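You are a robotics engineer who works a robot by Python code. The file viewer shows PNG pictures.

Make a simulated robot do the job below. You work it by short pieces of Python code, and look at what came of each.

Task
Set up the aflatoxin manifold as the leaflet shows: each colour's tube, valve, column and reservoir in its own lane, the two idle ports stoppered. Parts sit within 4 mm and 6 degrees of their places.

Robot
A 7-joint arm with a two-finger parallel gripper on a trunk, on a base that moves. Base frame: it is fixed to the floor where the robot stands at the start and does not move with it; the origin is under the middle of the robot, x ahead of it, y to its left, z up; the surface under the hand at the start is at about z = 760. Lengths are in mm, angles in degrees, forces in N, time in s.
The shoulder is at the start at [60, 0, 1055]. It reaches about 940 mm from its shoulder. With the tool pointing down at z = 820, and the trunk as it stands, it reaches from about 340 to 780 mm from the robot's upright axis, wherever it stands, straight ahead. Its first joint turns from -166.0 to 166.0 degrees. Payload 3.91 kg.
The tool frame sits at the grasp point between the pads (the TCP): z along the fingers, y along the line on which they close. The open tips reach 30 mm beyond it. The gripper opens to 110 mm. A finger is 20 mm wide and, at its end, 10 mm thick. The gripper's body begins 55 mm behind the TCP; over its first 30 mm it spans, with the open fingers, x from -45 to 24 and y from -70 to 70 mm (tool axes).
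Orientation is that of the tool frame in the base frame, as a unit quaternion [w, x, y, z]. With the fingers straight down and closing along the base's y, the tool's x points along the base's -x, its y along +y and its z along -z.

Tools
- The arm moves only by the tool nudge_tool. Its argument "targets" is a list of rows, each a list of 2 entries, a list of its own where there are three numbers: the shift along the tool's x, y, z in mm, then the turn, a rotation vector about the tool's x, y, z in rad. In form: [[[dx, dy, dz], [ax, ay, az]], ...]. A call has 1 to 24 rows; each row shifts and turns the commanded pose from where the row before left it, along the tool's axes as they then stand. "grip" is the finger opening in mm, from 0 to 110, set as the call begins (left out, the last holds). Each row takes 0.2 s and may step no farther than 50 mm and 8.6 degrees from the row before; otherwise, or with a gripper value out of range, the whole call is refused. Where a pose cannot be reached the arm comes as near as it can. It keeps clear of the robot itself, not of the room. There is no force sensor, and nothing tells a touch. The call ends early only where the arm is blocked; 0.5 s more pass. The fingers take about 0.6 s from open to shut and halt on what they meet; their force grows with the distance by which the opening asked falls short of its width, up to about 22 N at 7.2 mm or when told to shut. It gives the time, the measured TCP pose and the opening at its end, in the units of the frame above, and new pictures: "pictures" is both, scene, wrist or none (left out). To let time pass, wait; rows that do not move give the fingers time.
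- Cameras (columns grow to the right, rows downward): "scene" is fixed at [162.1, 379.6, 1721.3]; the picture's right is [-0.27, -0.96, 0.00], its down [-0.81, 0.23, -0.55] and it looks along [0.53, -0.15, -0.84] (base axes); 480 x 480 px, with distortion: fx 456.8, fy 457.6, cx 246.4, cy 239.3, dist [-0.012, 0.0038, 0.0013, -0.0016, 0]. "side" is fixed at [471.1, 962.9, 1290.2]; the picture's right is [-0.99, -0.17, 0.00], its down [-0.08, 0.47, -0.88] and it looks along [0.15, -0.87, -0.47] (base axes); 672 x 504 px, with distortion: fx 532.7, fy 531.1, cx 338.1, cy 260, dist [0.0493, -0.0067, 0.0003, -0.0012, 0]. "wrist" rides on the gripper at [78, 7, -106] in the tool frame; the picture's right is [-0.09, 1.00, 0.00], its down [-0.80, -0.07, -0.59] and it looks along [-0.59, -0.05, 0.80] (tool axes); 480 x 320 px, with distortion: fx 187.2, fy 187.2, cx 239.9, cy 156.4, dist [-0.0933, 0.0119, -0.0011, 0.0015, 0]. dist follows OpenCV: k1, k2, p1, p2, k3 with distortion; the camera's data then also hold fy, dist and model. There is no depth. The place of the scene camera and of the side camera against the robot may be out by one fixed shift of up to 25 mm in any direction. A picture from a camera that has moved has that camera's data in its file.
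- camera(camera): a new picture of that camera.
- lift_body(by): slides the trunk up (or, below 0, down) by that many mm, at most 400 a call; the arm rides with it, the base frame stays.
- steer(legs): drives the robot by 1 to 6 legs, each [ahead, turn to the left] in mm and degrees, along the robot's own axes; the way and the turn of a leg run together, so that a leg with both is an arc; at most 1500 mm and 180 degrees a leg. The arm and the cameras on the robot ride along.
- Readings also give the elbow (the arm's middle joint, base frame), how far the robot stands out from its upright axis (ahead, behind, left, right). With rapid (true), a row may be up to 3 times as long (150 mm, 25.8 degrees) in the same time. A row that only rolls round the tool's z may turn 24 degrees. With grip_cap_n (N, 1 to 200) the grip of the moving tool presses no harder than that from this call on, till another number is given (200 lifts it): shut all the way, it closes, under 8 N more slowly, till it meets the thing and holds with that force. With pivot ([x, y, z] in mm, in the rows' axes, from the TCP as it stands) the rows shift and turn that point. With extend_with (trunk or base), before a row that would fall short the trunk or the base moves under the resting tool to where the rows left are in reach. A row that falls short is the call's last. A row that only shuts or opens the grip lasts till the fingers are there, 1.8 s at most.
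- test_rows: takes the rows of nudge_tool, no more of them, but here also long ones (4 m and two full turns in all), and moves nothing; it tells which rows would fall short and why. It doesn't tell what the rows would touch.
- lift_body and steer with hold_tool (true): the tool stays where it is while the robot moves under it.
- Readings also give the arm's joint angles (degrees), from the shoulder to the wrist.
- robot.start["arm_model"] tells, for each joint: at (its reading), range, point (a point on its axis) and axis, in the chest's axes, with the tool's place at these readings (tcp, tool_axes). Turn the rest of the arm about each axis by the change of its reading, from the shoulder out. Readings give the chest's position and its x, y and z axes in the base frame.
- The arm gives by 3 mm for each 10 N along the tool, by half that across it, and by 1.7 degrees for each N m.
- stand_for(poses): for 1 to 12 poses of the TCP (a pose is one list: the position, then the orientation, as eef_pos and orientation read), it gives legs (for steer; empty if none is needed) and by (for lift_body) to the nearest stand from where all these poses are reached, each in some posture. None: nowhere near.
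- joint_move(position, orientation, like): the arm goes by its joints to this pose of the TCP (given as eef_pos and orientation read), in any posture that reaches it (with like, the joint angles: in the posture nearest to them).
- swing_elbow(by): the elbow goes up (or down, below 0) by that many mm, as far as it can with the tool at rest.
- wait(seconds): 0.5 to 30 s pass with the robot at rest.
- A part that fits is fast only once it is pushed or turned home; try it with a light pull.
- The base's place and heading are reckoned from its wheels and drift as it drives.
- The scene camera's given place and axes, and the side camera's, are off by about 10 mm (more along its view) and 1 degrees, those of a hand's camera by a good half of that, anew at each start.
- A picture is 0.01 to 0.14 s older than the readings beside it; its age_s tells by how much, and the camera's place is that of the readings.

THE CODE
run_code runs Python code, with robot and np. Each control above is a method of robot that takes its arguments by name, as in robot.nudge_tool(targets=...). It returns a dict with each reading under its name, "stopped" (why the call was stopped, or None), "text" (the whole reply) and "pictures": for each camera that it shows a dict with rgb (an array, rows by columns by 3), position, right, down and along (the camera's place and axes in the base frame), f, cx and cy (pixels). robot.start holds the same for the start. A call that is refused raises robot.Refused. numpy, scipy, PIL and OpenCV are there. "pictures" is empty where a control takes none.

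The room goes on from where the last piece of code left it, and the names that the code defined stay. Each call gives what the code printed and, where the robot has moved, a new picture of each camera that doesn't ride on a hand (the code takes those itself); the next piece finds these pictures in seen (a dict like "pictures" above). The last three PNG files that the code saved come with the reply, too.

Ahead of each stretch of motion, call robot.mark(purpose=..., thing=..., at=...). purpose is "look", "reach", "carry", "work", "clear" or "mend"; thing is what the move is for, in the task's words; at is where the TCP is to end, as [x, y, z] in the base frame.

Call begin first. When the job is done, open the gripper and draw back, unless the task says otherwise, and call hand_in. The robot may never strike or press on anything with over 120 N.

Request:
begin()

```text
The code runs in /workdir/runs/start0.
time: 0.0
eef_pos: [462.9, -1.3, 1094.8]
orientation: [0.001, 0.001, 1.0, 0.0]
grip_width: 109.9
joint angles: [-6.6, 5.8, -7.1, 111.8, 0.8, 62.4, -0.8]
elbow: [135.1, 2.4, 1429.0]
trunk travel left (down, up): [-500.0, 110.0]
robot x, y, heading: [2.2, 0.3, -0.2]
stands out: [509.0, 250.0, 258.0, 258.0]
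chest position: [0.1, -0.8, 1054.5]
chest axes: [[1.0, 0.0, 0.0], [0.0, 1.0, -0.0001], [0.0, 0.0001, 1.0]]
at 0 s; pictures: scene, side
```

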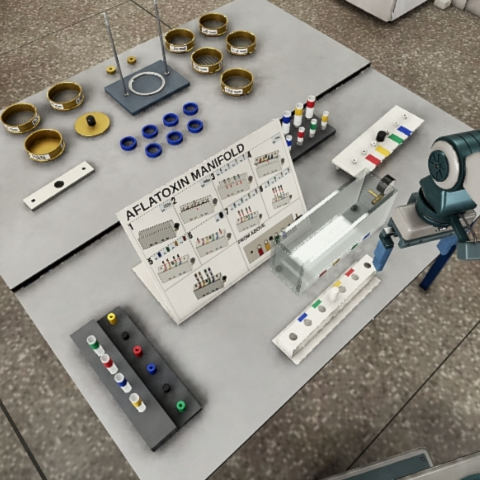

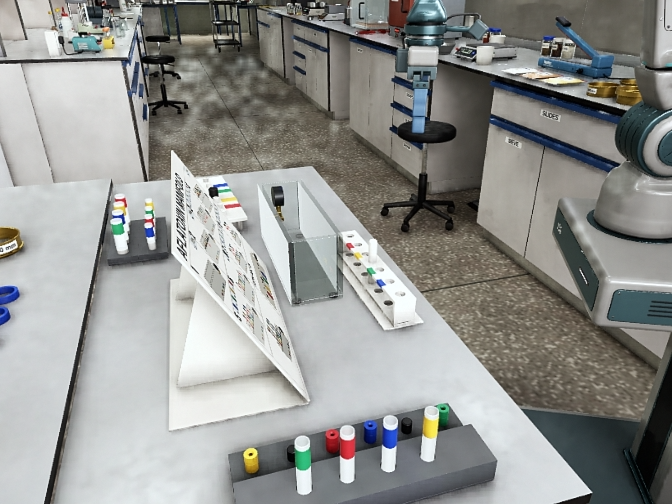

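```python
import cv2, json
from PIL import Image
print(robot.start.keys())
print(robot.start['text'])
print(robot.start['arm_model'])
P={}
for c in ['scene','side','wrist']:
    r=robot.camera(camera=c)
    P[c]=r['pictures'][c]
    print(c,{k:v for k,v in P[c].items() if k!='rgb'})
def save(img,name,box=None,s=1):
    if box is not None:
        img=img[box[1]:box[3],box[0]:box[2]]
    img=cv2.resize(img,None,fx=s,fy=s,interpolation=cv2.INTER_CUBIC)
    Image.fromarray(img).save(name)
save(P['wrist']['rgb'],'w.png',s=2.5)
save(P['scene']['rgb'],'s.png',(105,105,325,335),5)
save(P['side']['rgb'],'d.png',(80,130,520,504),2.5)
```

```text
dict_keys(['stopped', 'text', 'time', 'eef_pos', 'orientation', 'grip_width', 'joint angles', 'elbow', 'trunk travel left (down, up)', 'robot x, y, heading', 'stands out', 'chest position', 'chest axes', 'pictures', 'arm_model'])
time: 0.0
eef_pos: [462.9, -1.3, 1094.8]
orientation: [0.001, 0.001, 1.0, 0.0]
grip_width: 109.9
joint angles: [-6.6, 5.8, -7.1, 111.8, 0.8, 62.4, -0.8]
elbow: [135.1, 2.4, 1429.0]
trunk travel left (down, up): [-500.0, 110.0]
robot x, y, heading: [2.2, 0.3, -0.2]
stands out: [509.0, 250.0, 258.0, 258.0]
chest position: [0.1, -0.8, 1054.5]
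chest axes: [[1.0, 0.0, 0.0], [0.0, 1.0, -0.0001], [0.0, 0.0001, 1.0]]
{'at': [-6.57, 5.85, -7.07, 111.84, 0.81, 62.35, -0.84], 'range': [[-164.0, 164.0], [-84.0, 118.0], [-147.0, 147.0], [2.0, 147.0], [-164.0, 164.0], [-115.0, 115.0], [-172.0, 172.0]], 'point': [[60.0, -0.1, -159.9], [60.0, -0.1, 0.1], [71.5, 1.2, 113.5], [136.0, 4.0, 374.3], [252.8, 2.8, 355.8], [463.6, -0.3, 245.4], [463.6, -0.3, 175.4]], 'axis': [[0.0, 0.0001, -1.0], [-0.1144, 0.9934, 0.0001], [0.1012, 0.0116, 0.9948], [0.008, 0.9999, -0.0125], [0.8858, -0.0129, -0.4638], [0.0146, 0.9999, 0.0001], [0.0003, 0.0001, -1.0]], 'slides': [False, False, False, False, False, False, False], 'tcp': [463.6, -0.3, 40.4], 'tool_axes': [[-1.0, -0.0001, -0.0003], [-0.0001, 1.0, 0.0001], [0.0003, 0.0001, -1.0]]}
scene {'position': array([ 162.1,  379.6, 1721.3]), 'right': array([-0.2715, -0.9624,  0.    ]), 'down': array([-0.8055,  0.2272, -0.5473]), 'along': array([ 0.5268, -0.1486, -0.8369]), 'f': 456.8, 'cx': 246.4, 'cy': 239.3, 'fy': 457.6, 'dist': array([-0.012 ,  0.0038,  0.0013, -0.0016,  0.    ]), 'model': 'radial', 'age_s': 0.072}
side {'position': array([ 471.1,  962.9, 1290.2]), 'right': array([-0.9861, -0.1662,  0.    ]), 'down': array([-0.0788,  0.4675, -0.8805]), 'along': array([ 0.1463, -0.8682, -0.4741]), 'f': 532.7, 'cx': 338.1, 'cy': 260.0, 'fy': 531.1, 'dist': array([ 0.0493, -0.0067,  0.0003, -0.0012,  0.    ]), 'model': 'radial', 'age_s': 0.11}
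wrist {'position': array([ 383.6,    5.9, 1202.4]), 'right': array([ 8.89e-02,  9.96e-01, -9.00e-04]), 'down': array([ 0.8013, -0.0711,  0.5941]), 'along': array([ 0.5916, -0.0536, -0.8044]), 'f': 187.2, 'cx': 239.9, 'cy': 156.4, 'fy': 187.2, 'dist': array([-0.0933,  0.0119, -0.0011,  0.0015,  0.    ]), 'model': 'radial', 'age_s': 0.02}
at 0 s; pictures: w.png, s.png, d.png
```

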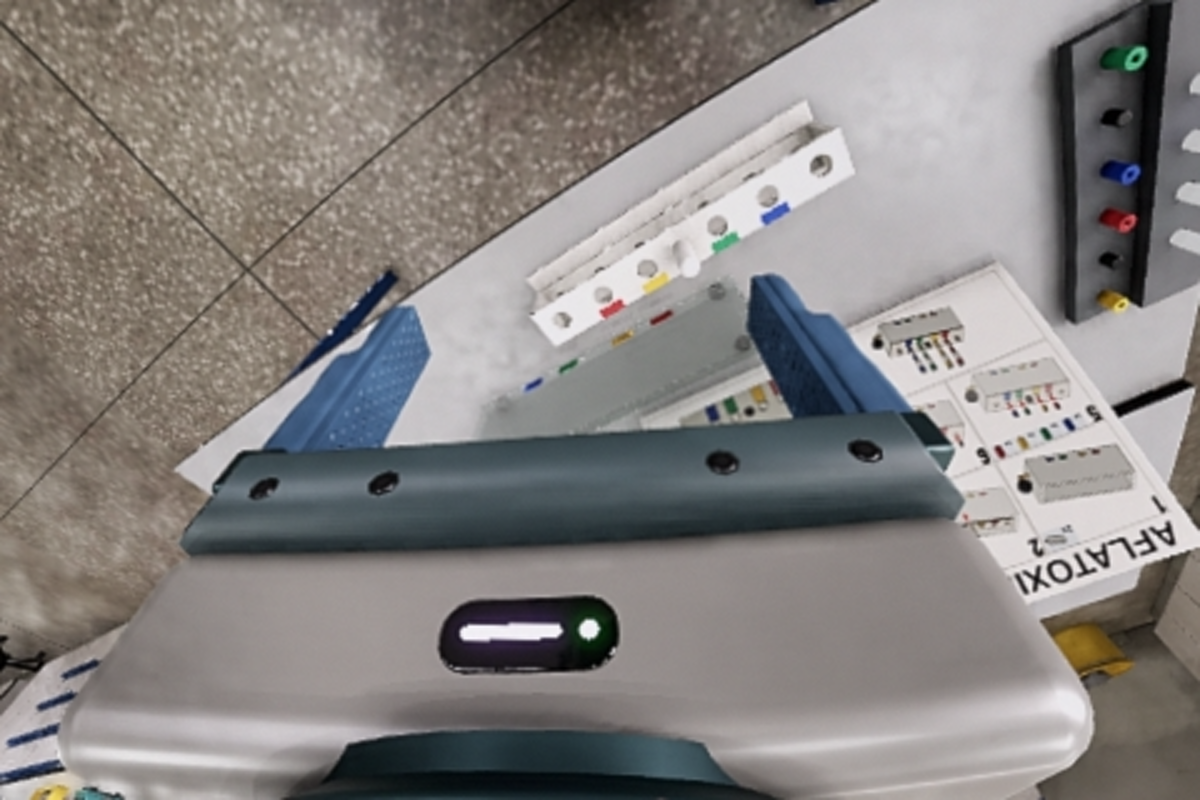

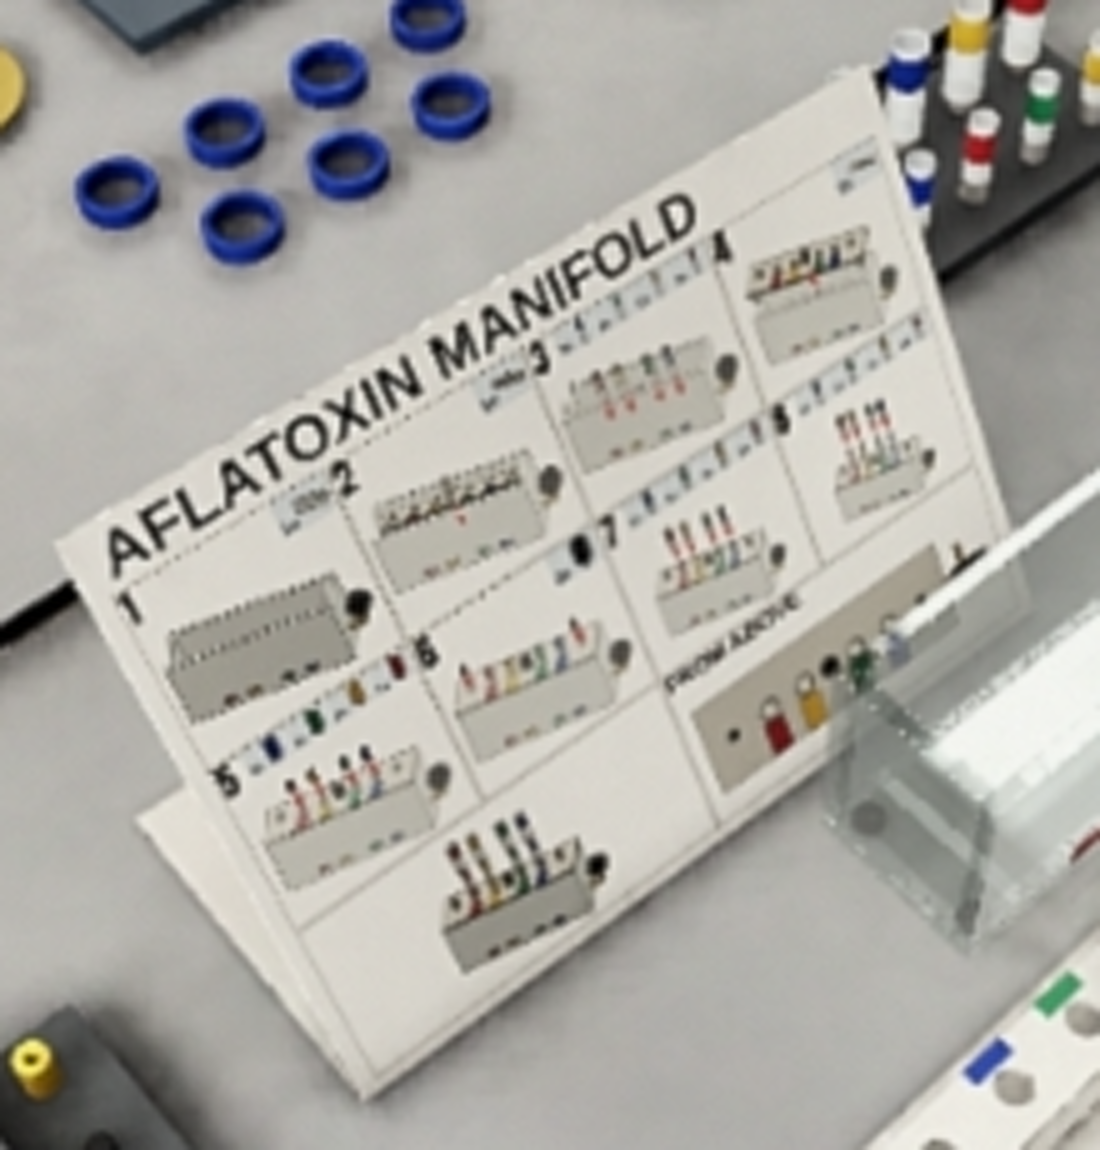

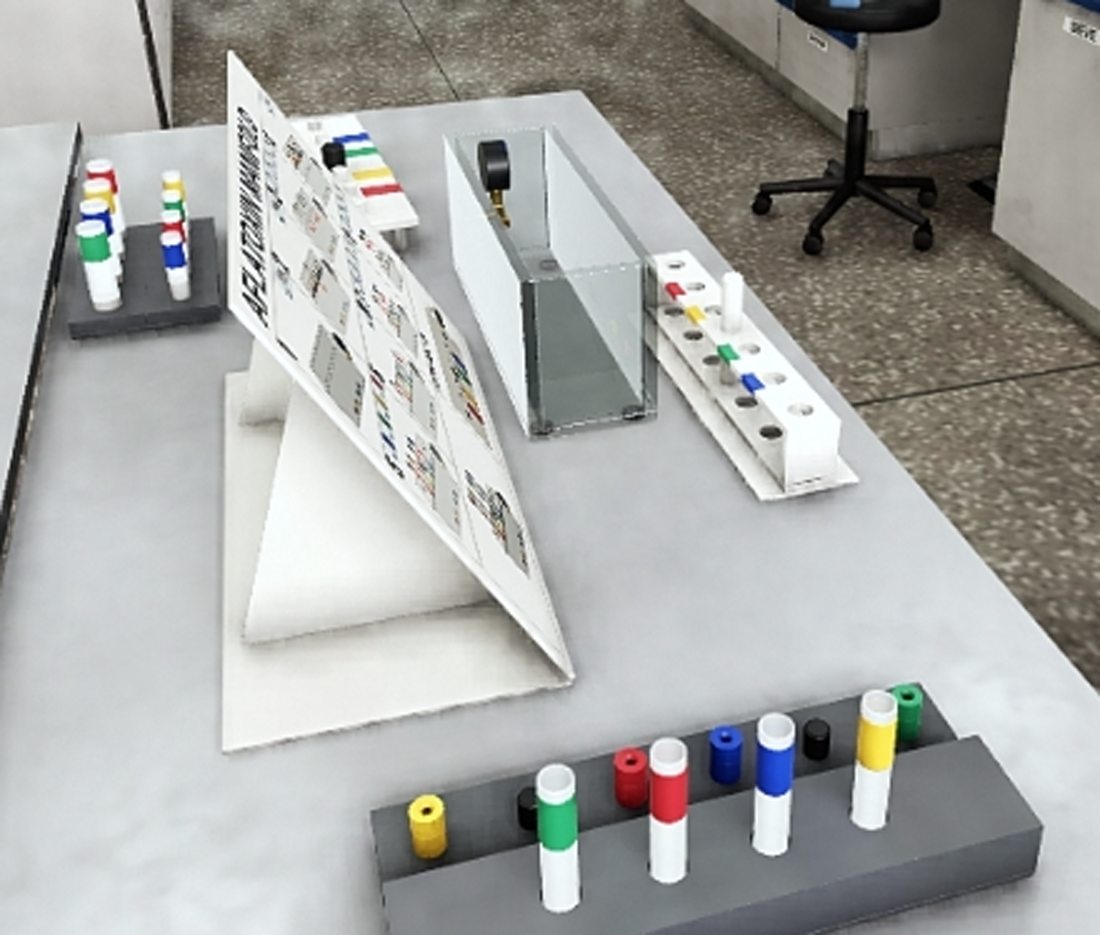

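```python
def avg(c,n=8):
    ims=[robot.camera(camera=c)['pictures'][c] for i in range(n)]
    p=dict(ims[0]); p['rgb']=np.mean([i['rgb'] for i in ims],0).round().astype(np.uint8)
    print(c,np.abs(ims[0]['rgb'].astype(float)-ims[1]['rgb']).mean())
    return p
A={c:avg(c,6) for c in ['scene','side','wrist']}
save(A['scene']['rgb'],'s.png',(260,80,440,260),6)
save(A['scene']['rgb'],'s2.png',(260,190,410,380),6)
save(A['scene']['rgb'],'s3.png',(60,295,215,460),6)
```

```text
scene 0.7989322916666667
side 0.7964655769715293
wrist 0.8054014756944444
at 0 s; pictures: s.png, s2.png, s3.png
```

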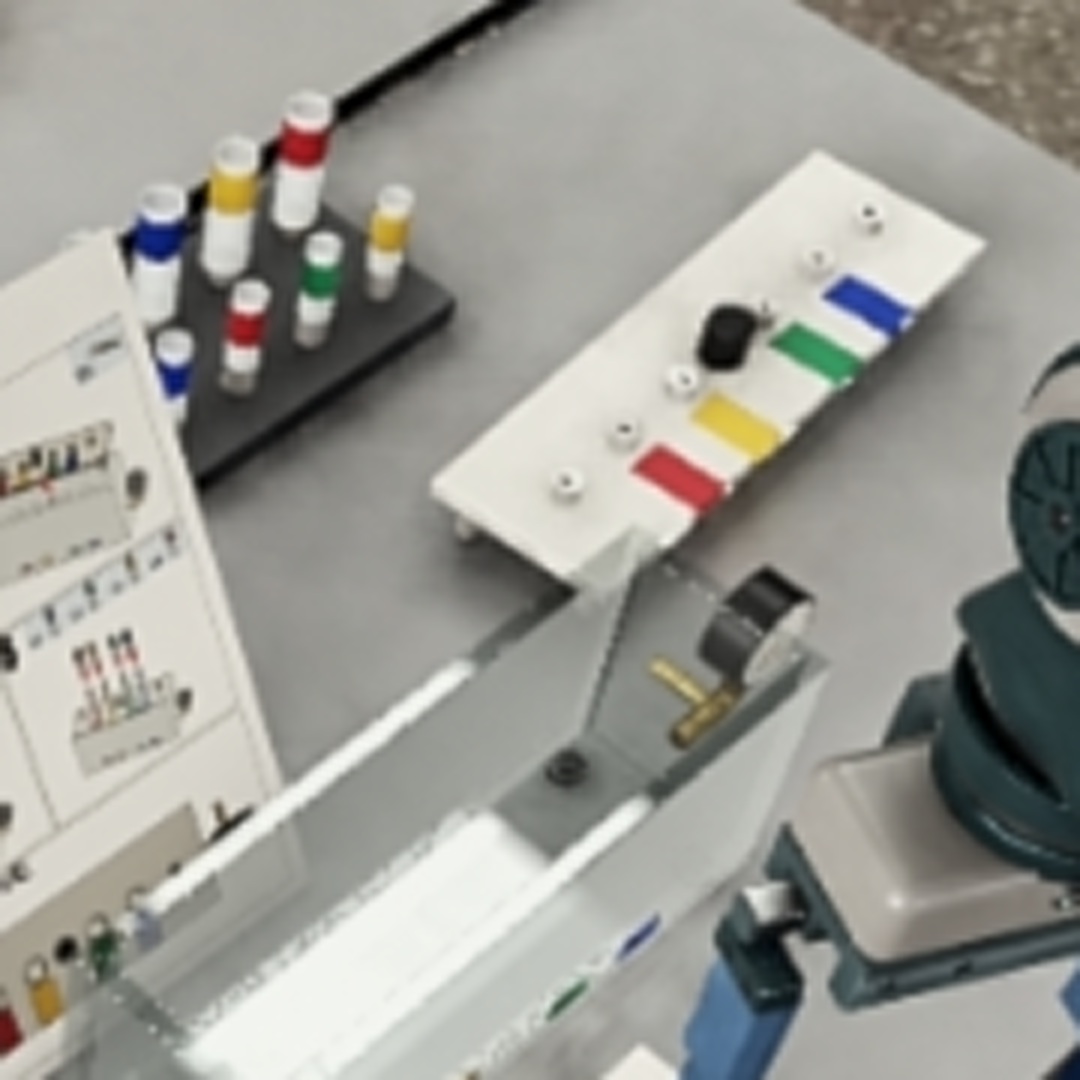

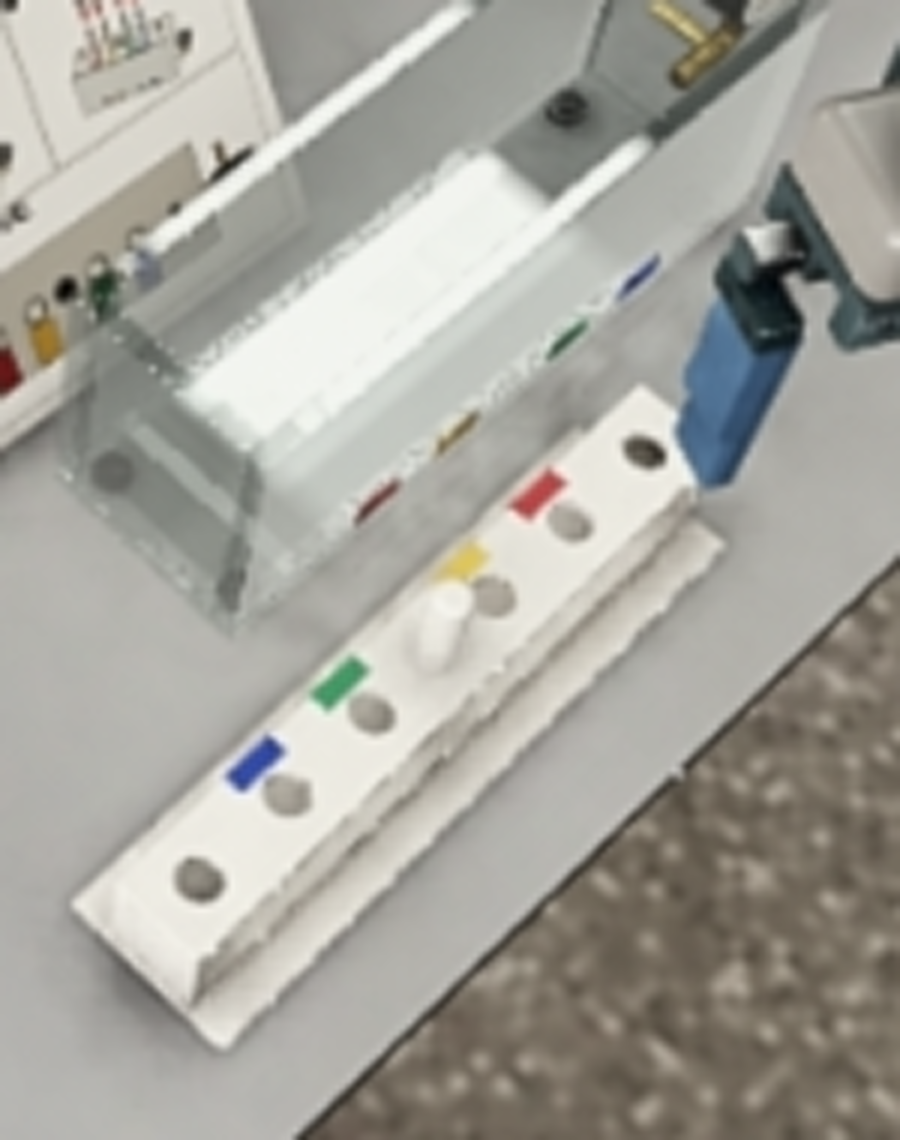

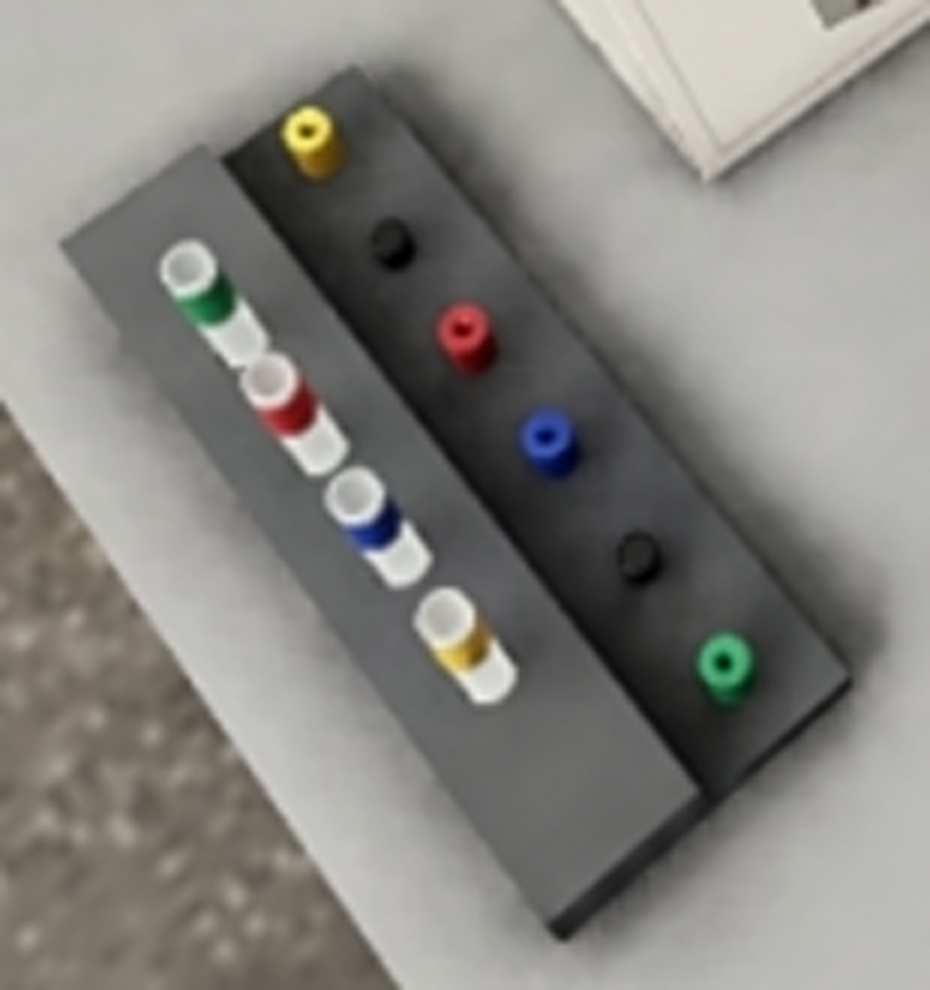

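```python
from scipy.spatial.transform import Rotation as Rot
from scipy.optimize import least_squares
def Kof(p): return np.array([[p['f'],0,p['cx']],[0,p['fy'],p['cy']],[0,0,1.]])
def Rof(p): 
    M=np.array([p['right'],p['down'],p['along']]); u,s,v=np.linalg.svd(M); return u@v
def ray(p,uv):
    n=cv2.undistortPointsIter(np.array([[uv]],float),Kof(p),np.array(p['dist'],float),None,None,(3,100,1e-9))[0,0]
    d=Rof(p).T@np.array([n[0],n[1],1]); return d/np.linalg.norm(d)
def proj(p,X):
    X=np.atleast_2d(np.array(X,float)); c=(X-p['position'])@Rof(p).T
    x=c[:,0]/c[:,2]; y=c[:,1]/c[:,2]; r2=x*x+y*y; k1,k2,p1,p2,k3=p['dist']
    f=1+k1*r2+k2*r2**2+k3*r2**3
    return np.stack([p['f']*(x*f+2*p1*x*y+p2*(r2+2*x*x))+p['cx'],p['fy']*(y*f+p1*(r2+2*y*y)+2*p2*x*y)+p['cy']],1)
def onz(p,uv,z):
    d=ray(p,uv); return p['position']+d*(z-p['position'][2])/d[2]
def tri(obs):
    M=np.zeros((3,3));b=np.zeros(3)
    for p,uv in obs:
        d=ray(p,uv); Q=np.eye(3)-np.outer(d,d); M+=Q; b+=Q@p['position']
    X=np.linalg.solve(M,b)
    return X,[np.round(proj(p,X)[0]-uv,1) for p,uv in obs]
def zoom(img,name,box,s,step=10,pts=None):
    x0,y0,x1,y1=box
    im=cv2.resize(img[y0:y1,x0:x1],None,fx=s,fy=s,interpolation=cv2.INTER_CUBIC).copy()
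    for x in range((x0//step+1)*step,x1,step):
        X=int((x-x0+.5)*s); cv2.line(im,(X,0),(X,8),(255,0,255),1); cv2.putText(im,str(x),(X-12,20),0,0.4,(255,0,255),1)
    for y in range((y0//step+1)*step,y1,step):
        Y=int((y-y0+.5)*s); cv2.line(im,(0,Y),(8,Y),(255,0,255),1); cv2.putText(im,str(y),(10,Y+4),0,0.4,(255,0,255),1)
    if pts is not None:
        for q in pts:
            cv2.circle(im,(int((q[0]-x0+.5)*s),int((q[1]-y0+.5)*s)),2,(255,0,255),-1)
    Image.fromarray(im).save(name)
np.set_printoptions(precision=2,suppress=True,linewidth=150)
src=np.float32([[116,213.5],[279,118.5],[311,228],[178.5,324.5]])
H=cv2.getPerspectiveTransform(src,np.float32([[0,0],[1500,0],[1500,1100],[0,1100]]))
Image.fromarray(cv2.warpPerspective(A['scene']['rgb'],H,(1500,1100),flags=cv2.INTER_LANCZOS4)).save('leaf.png')
zoom(A['side']['rgb'],'d1.png',(240,165,440,345),6)
zoom(A['wrist']['rgb'],'w1.png',(180,30,370,190),6)
```

```text
at 0 s; pictures: leaf.png, d1.png, w1.png
```

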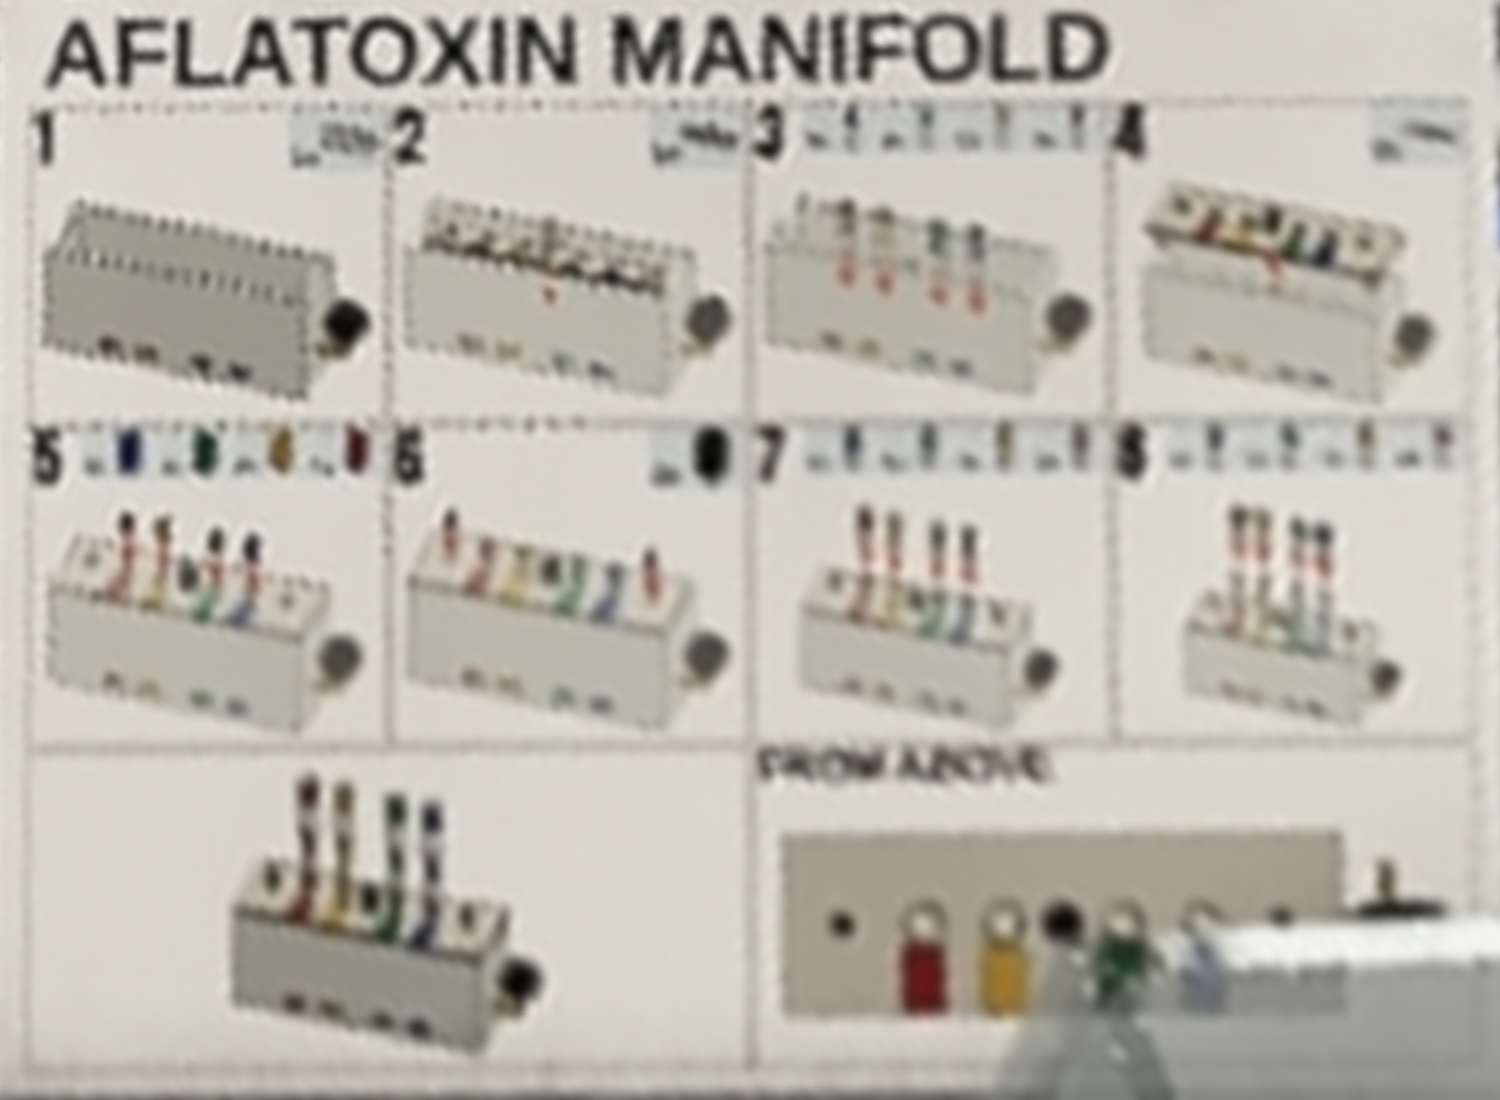

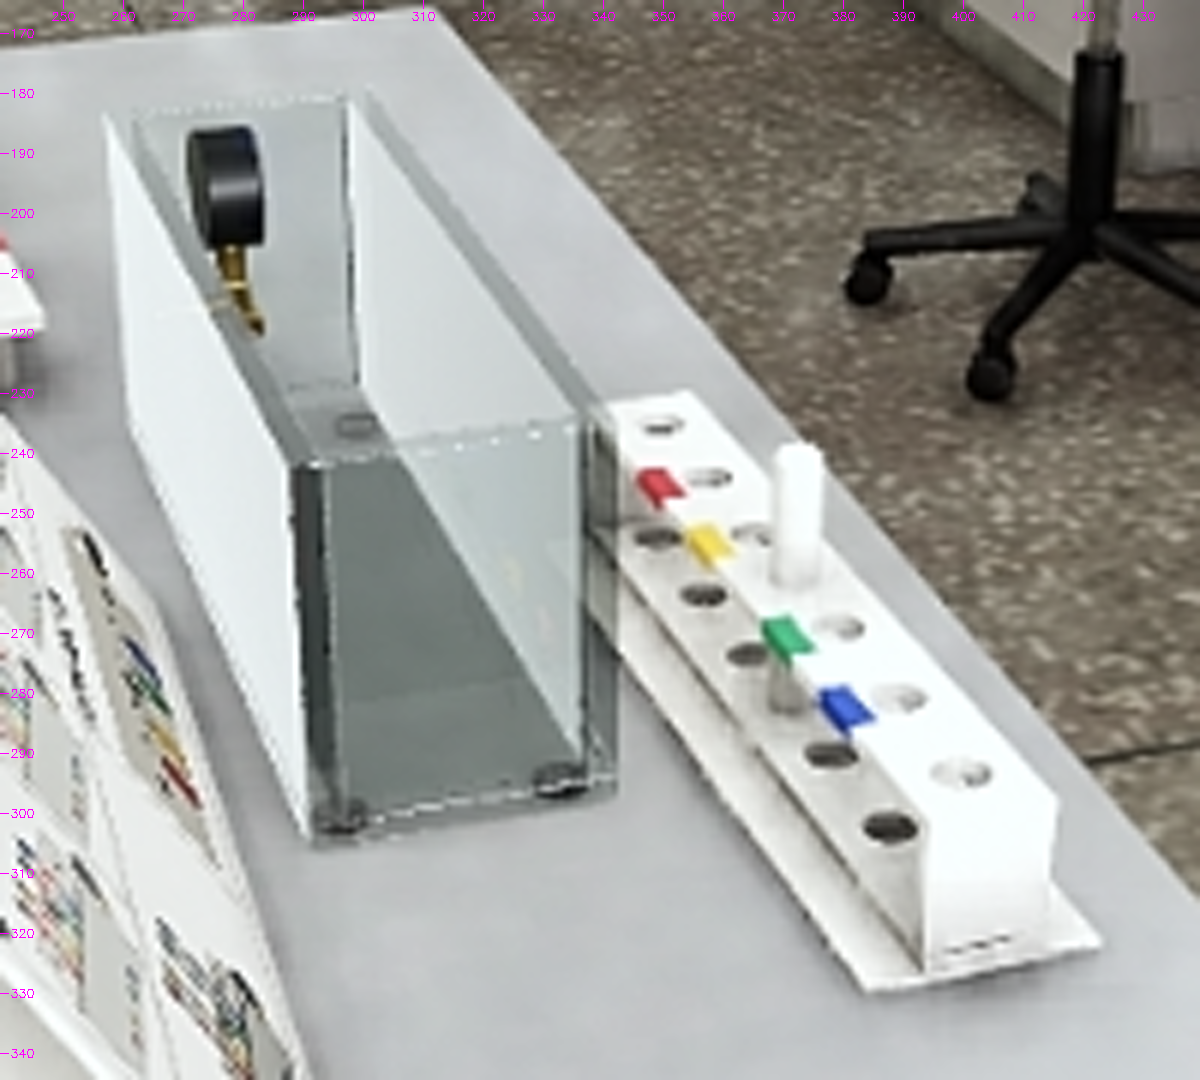

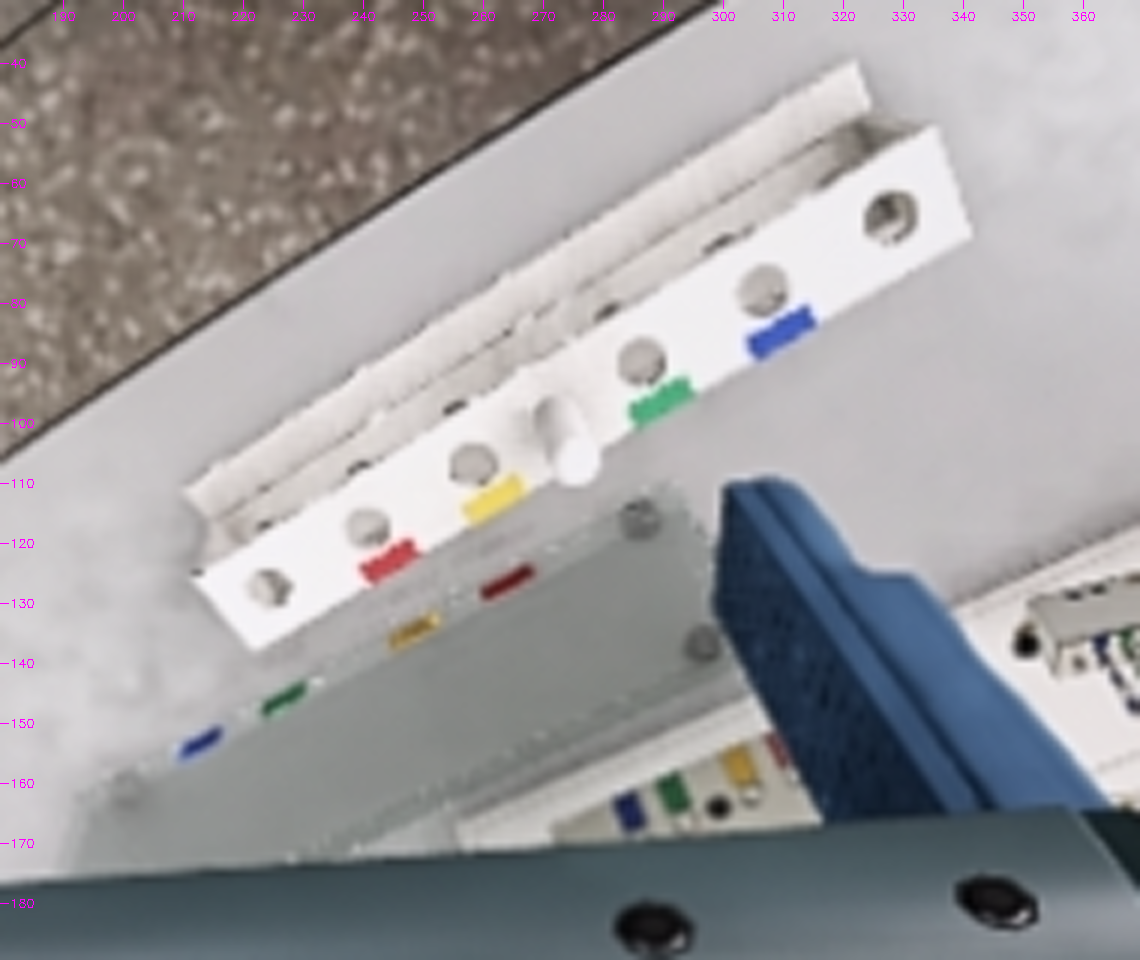

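```python
zoom(A['side']['rgb'],'d2.png',(220,390,500,504),5)
zoom(A['wrist']['rgb'],'w2.png',(380,0,480,140),7)
zoom(A['side']['rgb'],'d3.png',(95,165,255,275),8)
```

```text
at 0 s; pictures: d2.png, w2.png, d3.png
```

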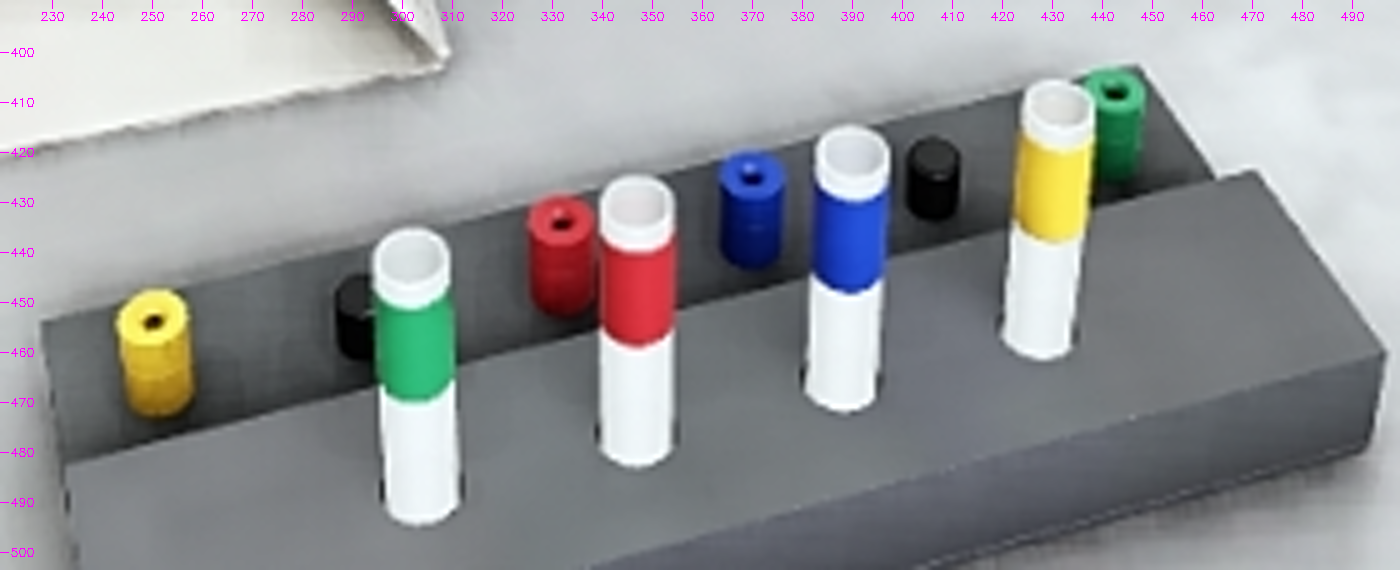

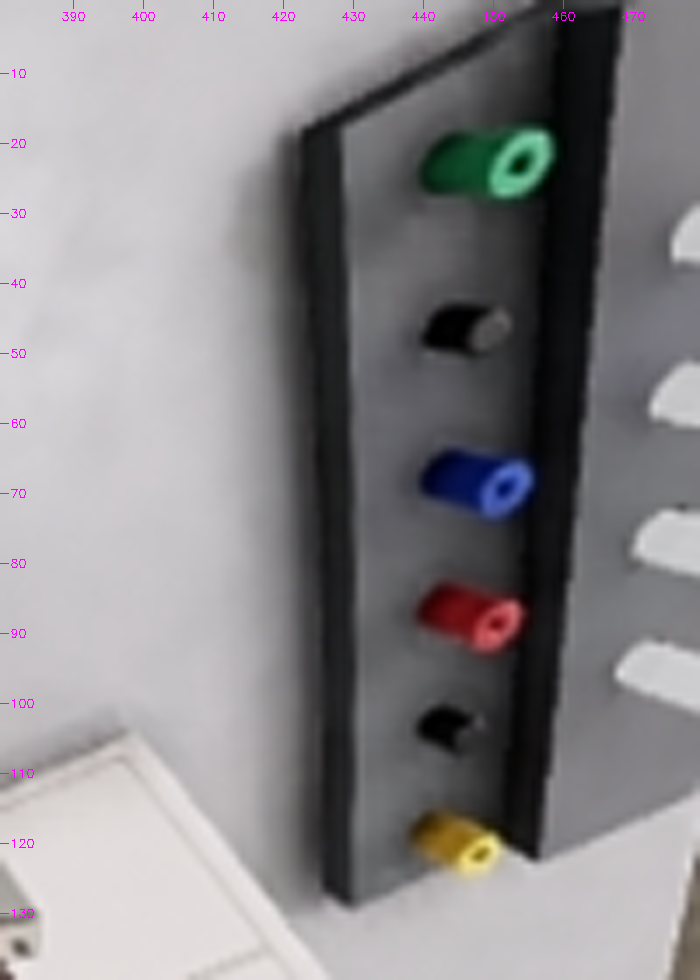

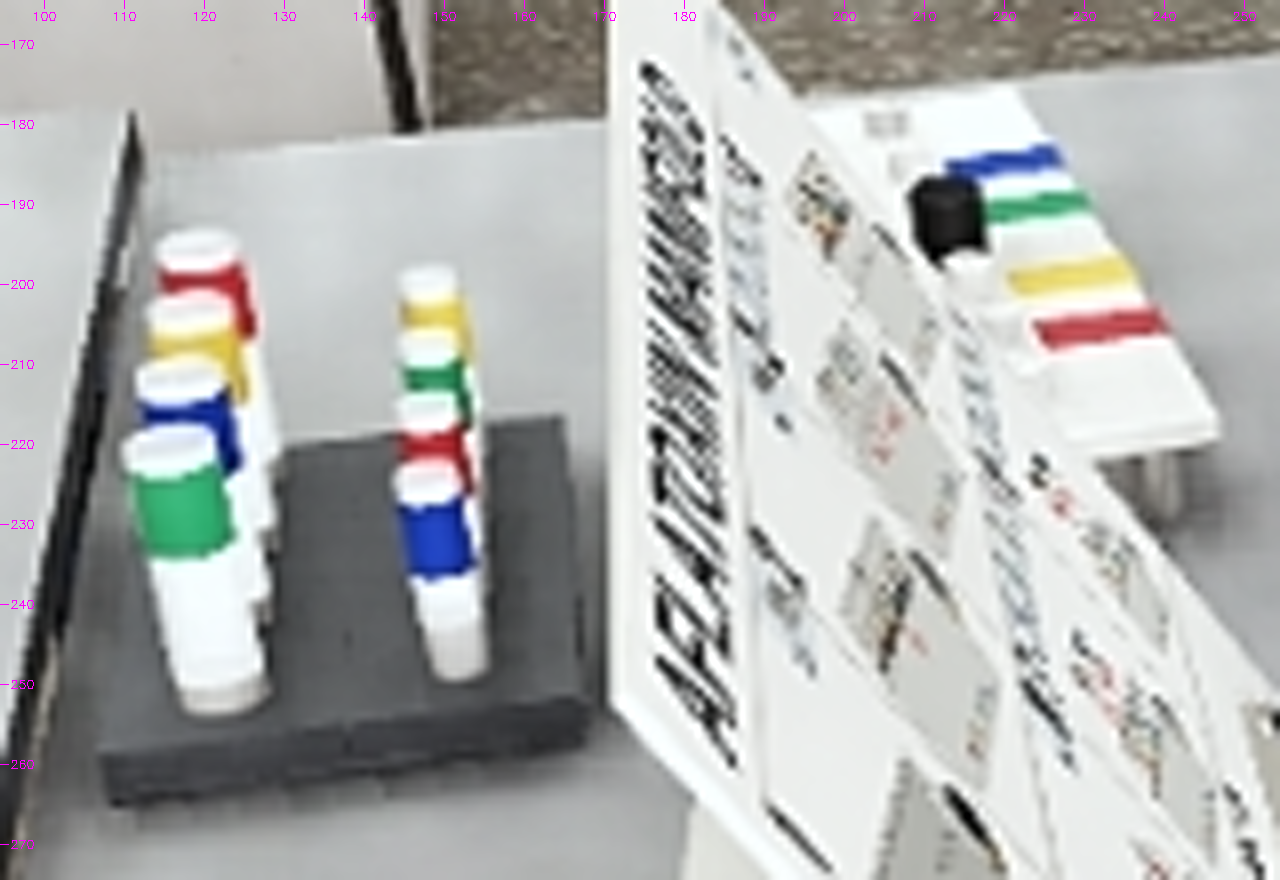

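```python
def Z(x0,y0,s): return lambda X,Y:(x0+X/s-.5,y0+Y/s-.5)
s1,s2,s3=Z(260,80,6),Z(260,190,6),Z(60,295,6)
d1,d2,d3=Z(240,165,6),Z(220,390,5),Z(95,165,8)
w1,w2=Z(180,30,6),Z(380,0,7)
def qR(q): return Rot.from_quat([q[1],q[2],q[3],q[0]]).as_matrix()
st=robot.start
V={'scene':A['scene'],'side':A['side'],'w0':A['wrist']}
V['w0']['tcp']=np.array(st['eef_pos']);V['w0']['Rt']=qR(st['orientation'])
OBS=[]
def add(n,**k):
    for v,uv in k.items(): OBS.append((n,v,np.array(uv,float)))
for i,(a,b,c) in enumerate(zip([(199,879),(287,794),(371,713),(493,596),(569,523),(645,452)],[(962,773),(902,697),(840,627),(753,535),(708,477),(661,425)],[(891,216),(763,290),(642,361),(474,465),(367,527),(269,587)])):
    add('H%d'%i,scene=s2(*a),side=d1(*b),w0=w1(*c))
add('handle',scene=s2(450,600),side=d1(799,452),w0=w1(575,463))
add('rb_fl',scene=s2(72,906),side=d1(866,990))
add('rb_nl',scene=s2(224,1050),side=d1(1102,943),w0=w1(853,61))
add('rb_nr',scene=s2(724,543),w0=w1(185,492))
add('ft_fl',scene=s2(111,471),side=d1(340,818),w0=w1(703,644))
add('ft_nl',scene=s2(230,587),side=d1(560,780),w0=w1(641,519))
add('ft_nr',side=d1(356,426),w0=w1(127,790))
for n,a,b in zip('rygb',[(377,502),(457,433),(566,340),(639,277)],[(507,582),(414,632),(284,698),(201,743)]): add('tm_'+n,scene=s2(*a),w0=w1(*b))
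for n,a,b,c in zip('yrbg',[(307,131),(463,330),(546,435),(724,661)],[(153,321),(561,222),(751,178),(1114,92)],[(480,854),(497,624),(506,488),(521,164)]): add('v_'+n,scene=s3(*a),side=d2(*b),w0=w2(*c))
add('st1',scene=s3(637,553),side=d2(934,154),w0=w2(490,327))
for n,a,b in zip('grby',[(187,268),(269,380),(354,494),(445,616)],[(411,258),(637,203),(852,154),(1059,106)]): add('t_'+n,scene=s3(*a),side=d2(*b))
for n,a,b in zip('ryb',[(309,108),(236,155),(162,202)],[(198,243),(189,306),(180,370)]): add('R_'+n,scene=s1(*a),side=d3(*b))
for n,a,b in zip('ygrb',[(395,198),(324,245),(250,294),(174,343)],[(429,277),(428,339),(427,406),(426,474)]): add('c_'+n,scene=s1(*a),side=d3(*b))
add('knob',scene=s1(733,322),side=d3(946,187))
add('lid_nr',scene=s1(986,242),side=d3(1017,88))
for n,a,b in zip('rygb',[(678,478),(736,424),(818,352),(868,305)],[(1101,327),(1070,274),(1030,206),(1003,160)]): add('lm_'+n,scene=s1(*a),side=d3(*b))
add('leaf_bl',scene=s3(708,182),side=d2(449,66),w0=w2(128,730))
add('tray_c',scene=s3(848,678),side=d2(1140,65),w0=w2(342,128))
add('tray_d',scene=s3(353,66),side=d2(42,320),w0=w2(352,908))
SAMEZ=[['H%d'%i for i in range(6)],['v_'+c for c in 'yrbg'],['t_'+c for c in 'grby'],['c_'+c for c in 'ygrb'],['R_'+c for c in 'ryb'],['rb_fl','rb_nl','rb_nr'],['tm_'+c for c in 'rygb'],['ft_fl','ft_nl','ft_nr'],['tray_c','tray_d'],['lm_'+c for c in 'rygb']+['lid_nr']]
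def corr(p,d):
    q=dict(p); R0=Rof(p); R=Rot.from_rotvec(np.radians(d[3:])).as_matrix()@R0
    q['position']=p['position']+R0.T@d[:3]; q['right'],q['down'],q['along']=R; return q
CAL={'scene':np.zeros(6),'side':np.zeros(6),'wrist':np.zeros(6)}
def kind(v): return 'wrist' if v.startswith('w') else ('scene' if v.startswith('sc') else 'side')
def cam(v): return corr(V[v],CAL[kind(v)])
FIX={}
def bundle(verbose=True):
    names=sorted({o[0] for o in OBS if o[0] not in FIX}); ix={n:i for i,n in enumerate(names)}
    X0=np.array([tri([(cam(v),uv) for m,v,uv in OBS if m==n])[0] for n in names])
    views=sorted({o[1] for o in OBS})
    def res(x,show=False):
        C={'scene':x[:6],'side':x[6:12],'wrist':x[12:18]}; X=x[18:].reshape(-1,3); r=[]
        for v in views:
            p=corr(V[v],C[kind(v)]); oo=[o for o in OBS if o[1]==v]
            e=proj(p,[FIX[o[0]] if o[0] in FIX else X[ix[o[0]]] for o in oo])-np.array([o[2] for o in oo])
            if show: print(v,'rms',np.sqrt((e**2).mean()).round(2),[(o[0],k.round(1)) for o,k in zip(oo,e) if np.abs(k).max()>0.8])
            r+=list(e.ravel()/0.35)
        for k in ['scene','side']: r+=list(C[k][:3]/18)+list(C[k][3:]/1.0)
        r+=list(C['wrist'][:3]/4)+list(C['wrist'][3:]/0.6)
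        for g in SAMEZ:
            z=X[[ix[n] for n in g],2]; r+=list((z-z.mean())/0.3)
        return np.array(r)
    s=least_squares(res,np.r_[CAL['scene'],CAL['side'],CAL['wrist'],X0.ravel()],loss='soft_l1',f_scale=2,x_scale='jac')
    CAL['scene'],CAL['side'],CAL['wrist']=s.x[:6],s.x[6:12],s.x[12:18]
    res(s.x,True); print(CAL)
    return dict(zip(names,s.x[18:].reshape(-1,3)))
PT=bundle()
for n,x in PT.items(): print(n,x.round(1))
zoom(A['side']['rgb'],'d2.png',(385,20,465,140),8)
zoom(A['wrist']['rgb'],'w2.png',(100,90,380,200),5)
```

```text
scene rms 0.2 [('ft_nl', array([1. , 0.5]))]
side rms 0.13 []
w0 rms 0.18 []
{'scene': array([10.4 , 17.2 , -2.2 , -0.84, -0.5 ,  0.23]), 'side': array([22.54,  4.61, -4.63, -0.57, -0.31, -0.6 ]), 'wrist': array([ 0.3 ,  1.71,  0.72,  0.04,  0.24, -0.2 ])}
H0 [468.8 172.4 809.3]
H1 [489.8 131.6 809.3]
H2 [511.5  91.2 809.3]
H3 [544.8  30.8 809.2]
H4 [565.5  -9.9 809.3]
H5 [587.  -50.6 809.2]
R_b [1088.3  -20.2  847.1]
R_r [1133.3 -111.   847.1]
R_y [1110.5  -65.   847. ]
c_b [1013.6   -2.5  829.3]
c_g [1057.8  -92.8  829.3]
c_r [1035.4  -47.2  829.3]
c_y [1079.9 -137.9  829.4]
ft_fl [662.6 137.5 754.9]
ft_nl [598.3 106.5 754.9]
ft_nr [ 721.7 -146.9  754.9]
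handle [528.   61.5 854.6]
knob [ 971.7 -268.3  816.4]
leaf_bl [582.8 400.6 754.6]
lid_nr [1010.4 -431.5  793.7]
lm_b [ 986.6 -354.1  793.8]
lm_g [ 963.  -315.1  793.7]
lm_r [ 904.2 -214.5  793.7]
lm_y [ 928.8 -255.9  793.7]
rb_fl [491.6 208.3 755.7]
rb_nl [425.6 173.3 755.7]
rb_nr [565.9 -88.2 755.7]
st1 [444.4 447.8 786.9]
t_b [463.1 523.9 858. ]
t_g [552.4 567.4 858. ]
t_r [507.6 545.4 858.1]
t_y [418.2 502.  858. ]
tm_b [681.3 -98.6 776.8]
tm_g [660.3 -56.6 776.8]
tm_r [610.3  45.6 776.8]
tm_y [631.1   3.9 776.9]
tray_c [390.4 388.8 770.6]
tray_d [658.9 519.3 770.7]
v_b [489.6 470.3 794.2]
v_g [399.9 426.4 794.3]
v_r [534.1 491.8 794.2]
v_y [623.7 535.7 794.2]
at 0 s; pictures: d2.png, w2.png
```

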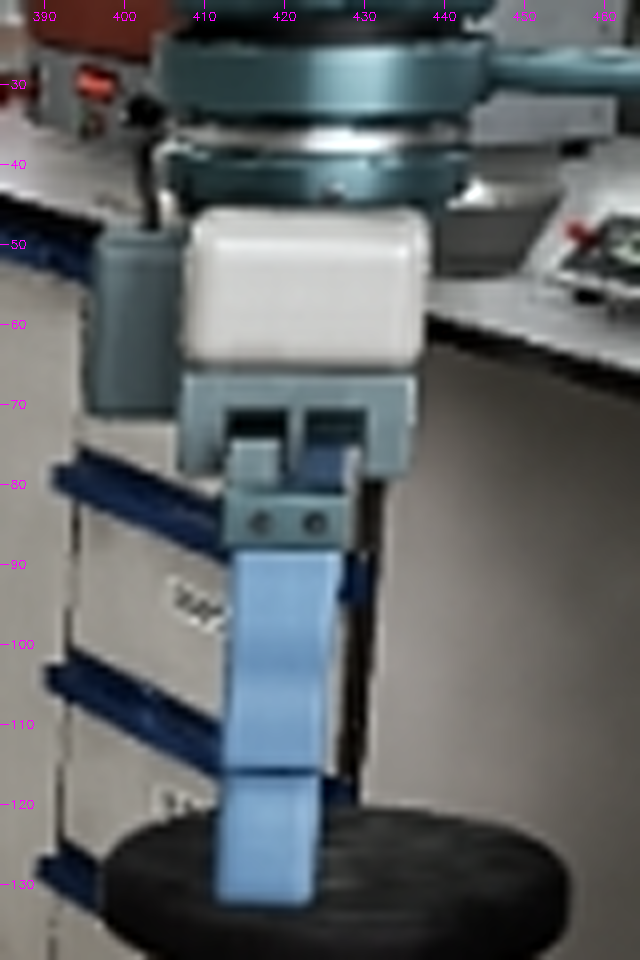

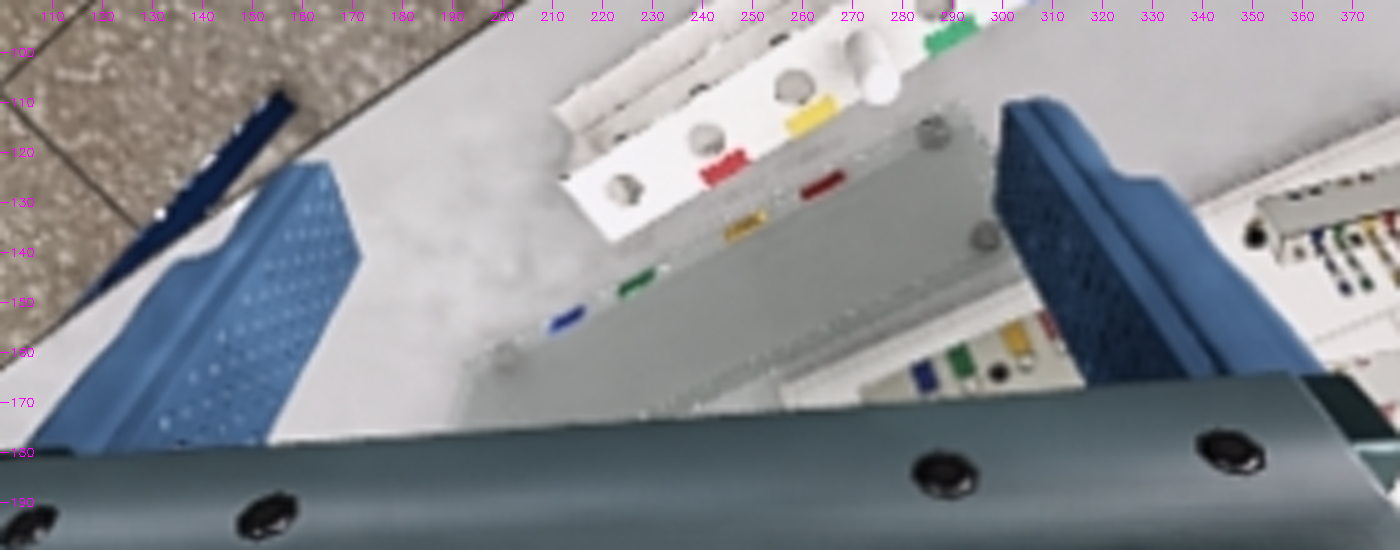

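```python
T0=V['w0']['tcp'];R0=V['w0']['Rt']
wf=Z(100,90,5); df=Z(385,20,8)
def tp(x,y,z,T=T0,R=R0): return T+R@np.array([x,y,z],float)
for t,uv in [((10,-55,30),wf(326,163)),((-10,-55,30),wf(361,257)),((10,55,30),wf(1003,103)),((-10,55,30),wf(996,208))]:
    print(t,proj(V['w0'],tp(*t)),proj(cam('w0'),tp(*t)),np.round(uv,1))
for t,uv in [((-10,65,30),df(222,771)),((10,65,30),df(323,770)),((-10,-55,30),df(217,906)),((10,-55,30),df(315,904))]:
    print(t,proj(V['side'],tp(*t)),proj(cam('side'),tp(*t)),np.round(uv,1))
pts=proj(cam('scene'),[tp(x,y,30) for x in(-10,10) for y in (-65,-55,55,65)])
print(pts)
zoom(A['scene']['rgb'],'s.png',(360,210,470,300),9,pts=pts)
print((V['w0']['position']-T0)@R0)
```

```text
(10, -55, 30) [[173.7  130.36]] [[173.82 128.34]] [164.7 122.1]
(-10, -55, 30) [[180.07 149.94]] [[180.3 148.1]] [171.7 140.9]
(10, 55, 30) [[306.65 119.9 ]] [[307.3 117.2]] [300.1 110.1]
(-10, 55, 30) [[303.98 140.92]] [[304.7  138.51]] [298.7 131.1]
(-10, 65, 30) [[426.86 126.65]] [[408.29 129.66]] [412.2 115.9]
(10, 65, 30) [[439.1  127.15]] [[420.36 130.05]] [424.9 115.8]
(-10, -55, 30) [[428.48 110.39]] [[411.14 113.78]] [411.6 132.8]
(10, -55, 30) [[439.44 110.79]] [[421.95 114.08]] [423.9 132.5]
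[[436.43 241.34]
 [431.25 242.62]
 [372.74 257.05]
 [367.27 258.4 ]
 [442.22 250.81]
 [436.98 252.12]
 [377.79 267.  ]
 [372.25 268.39]]
[  79.1     7.04 -107.76]
at 0 s; pictures: s.png
```

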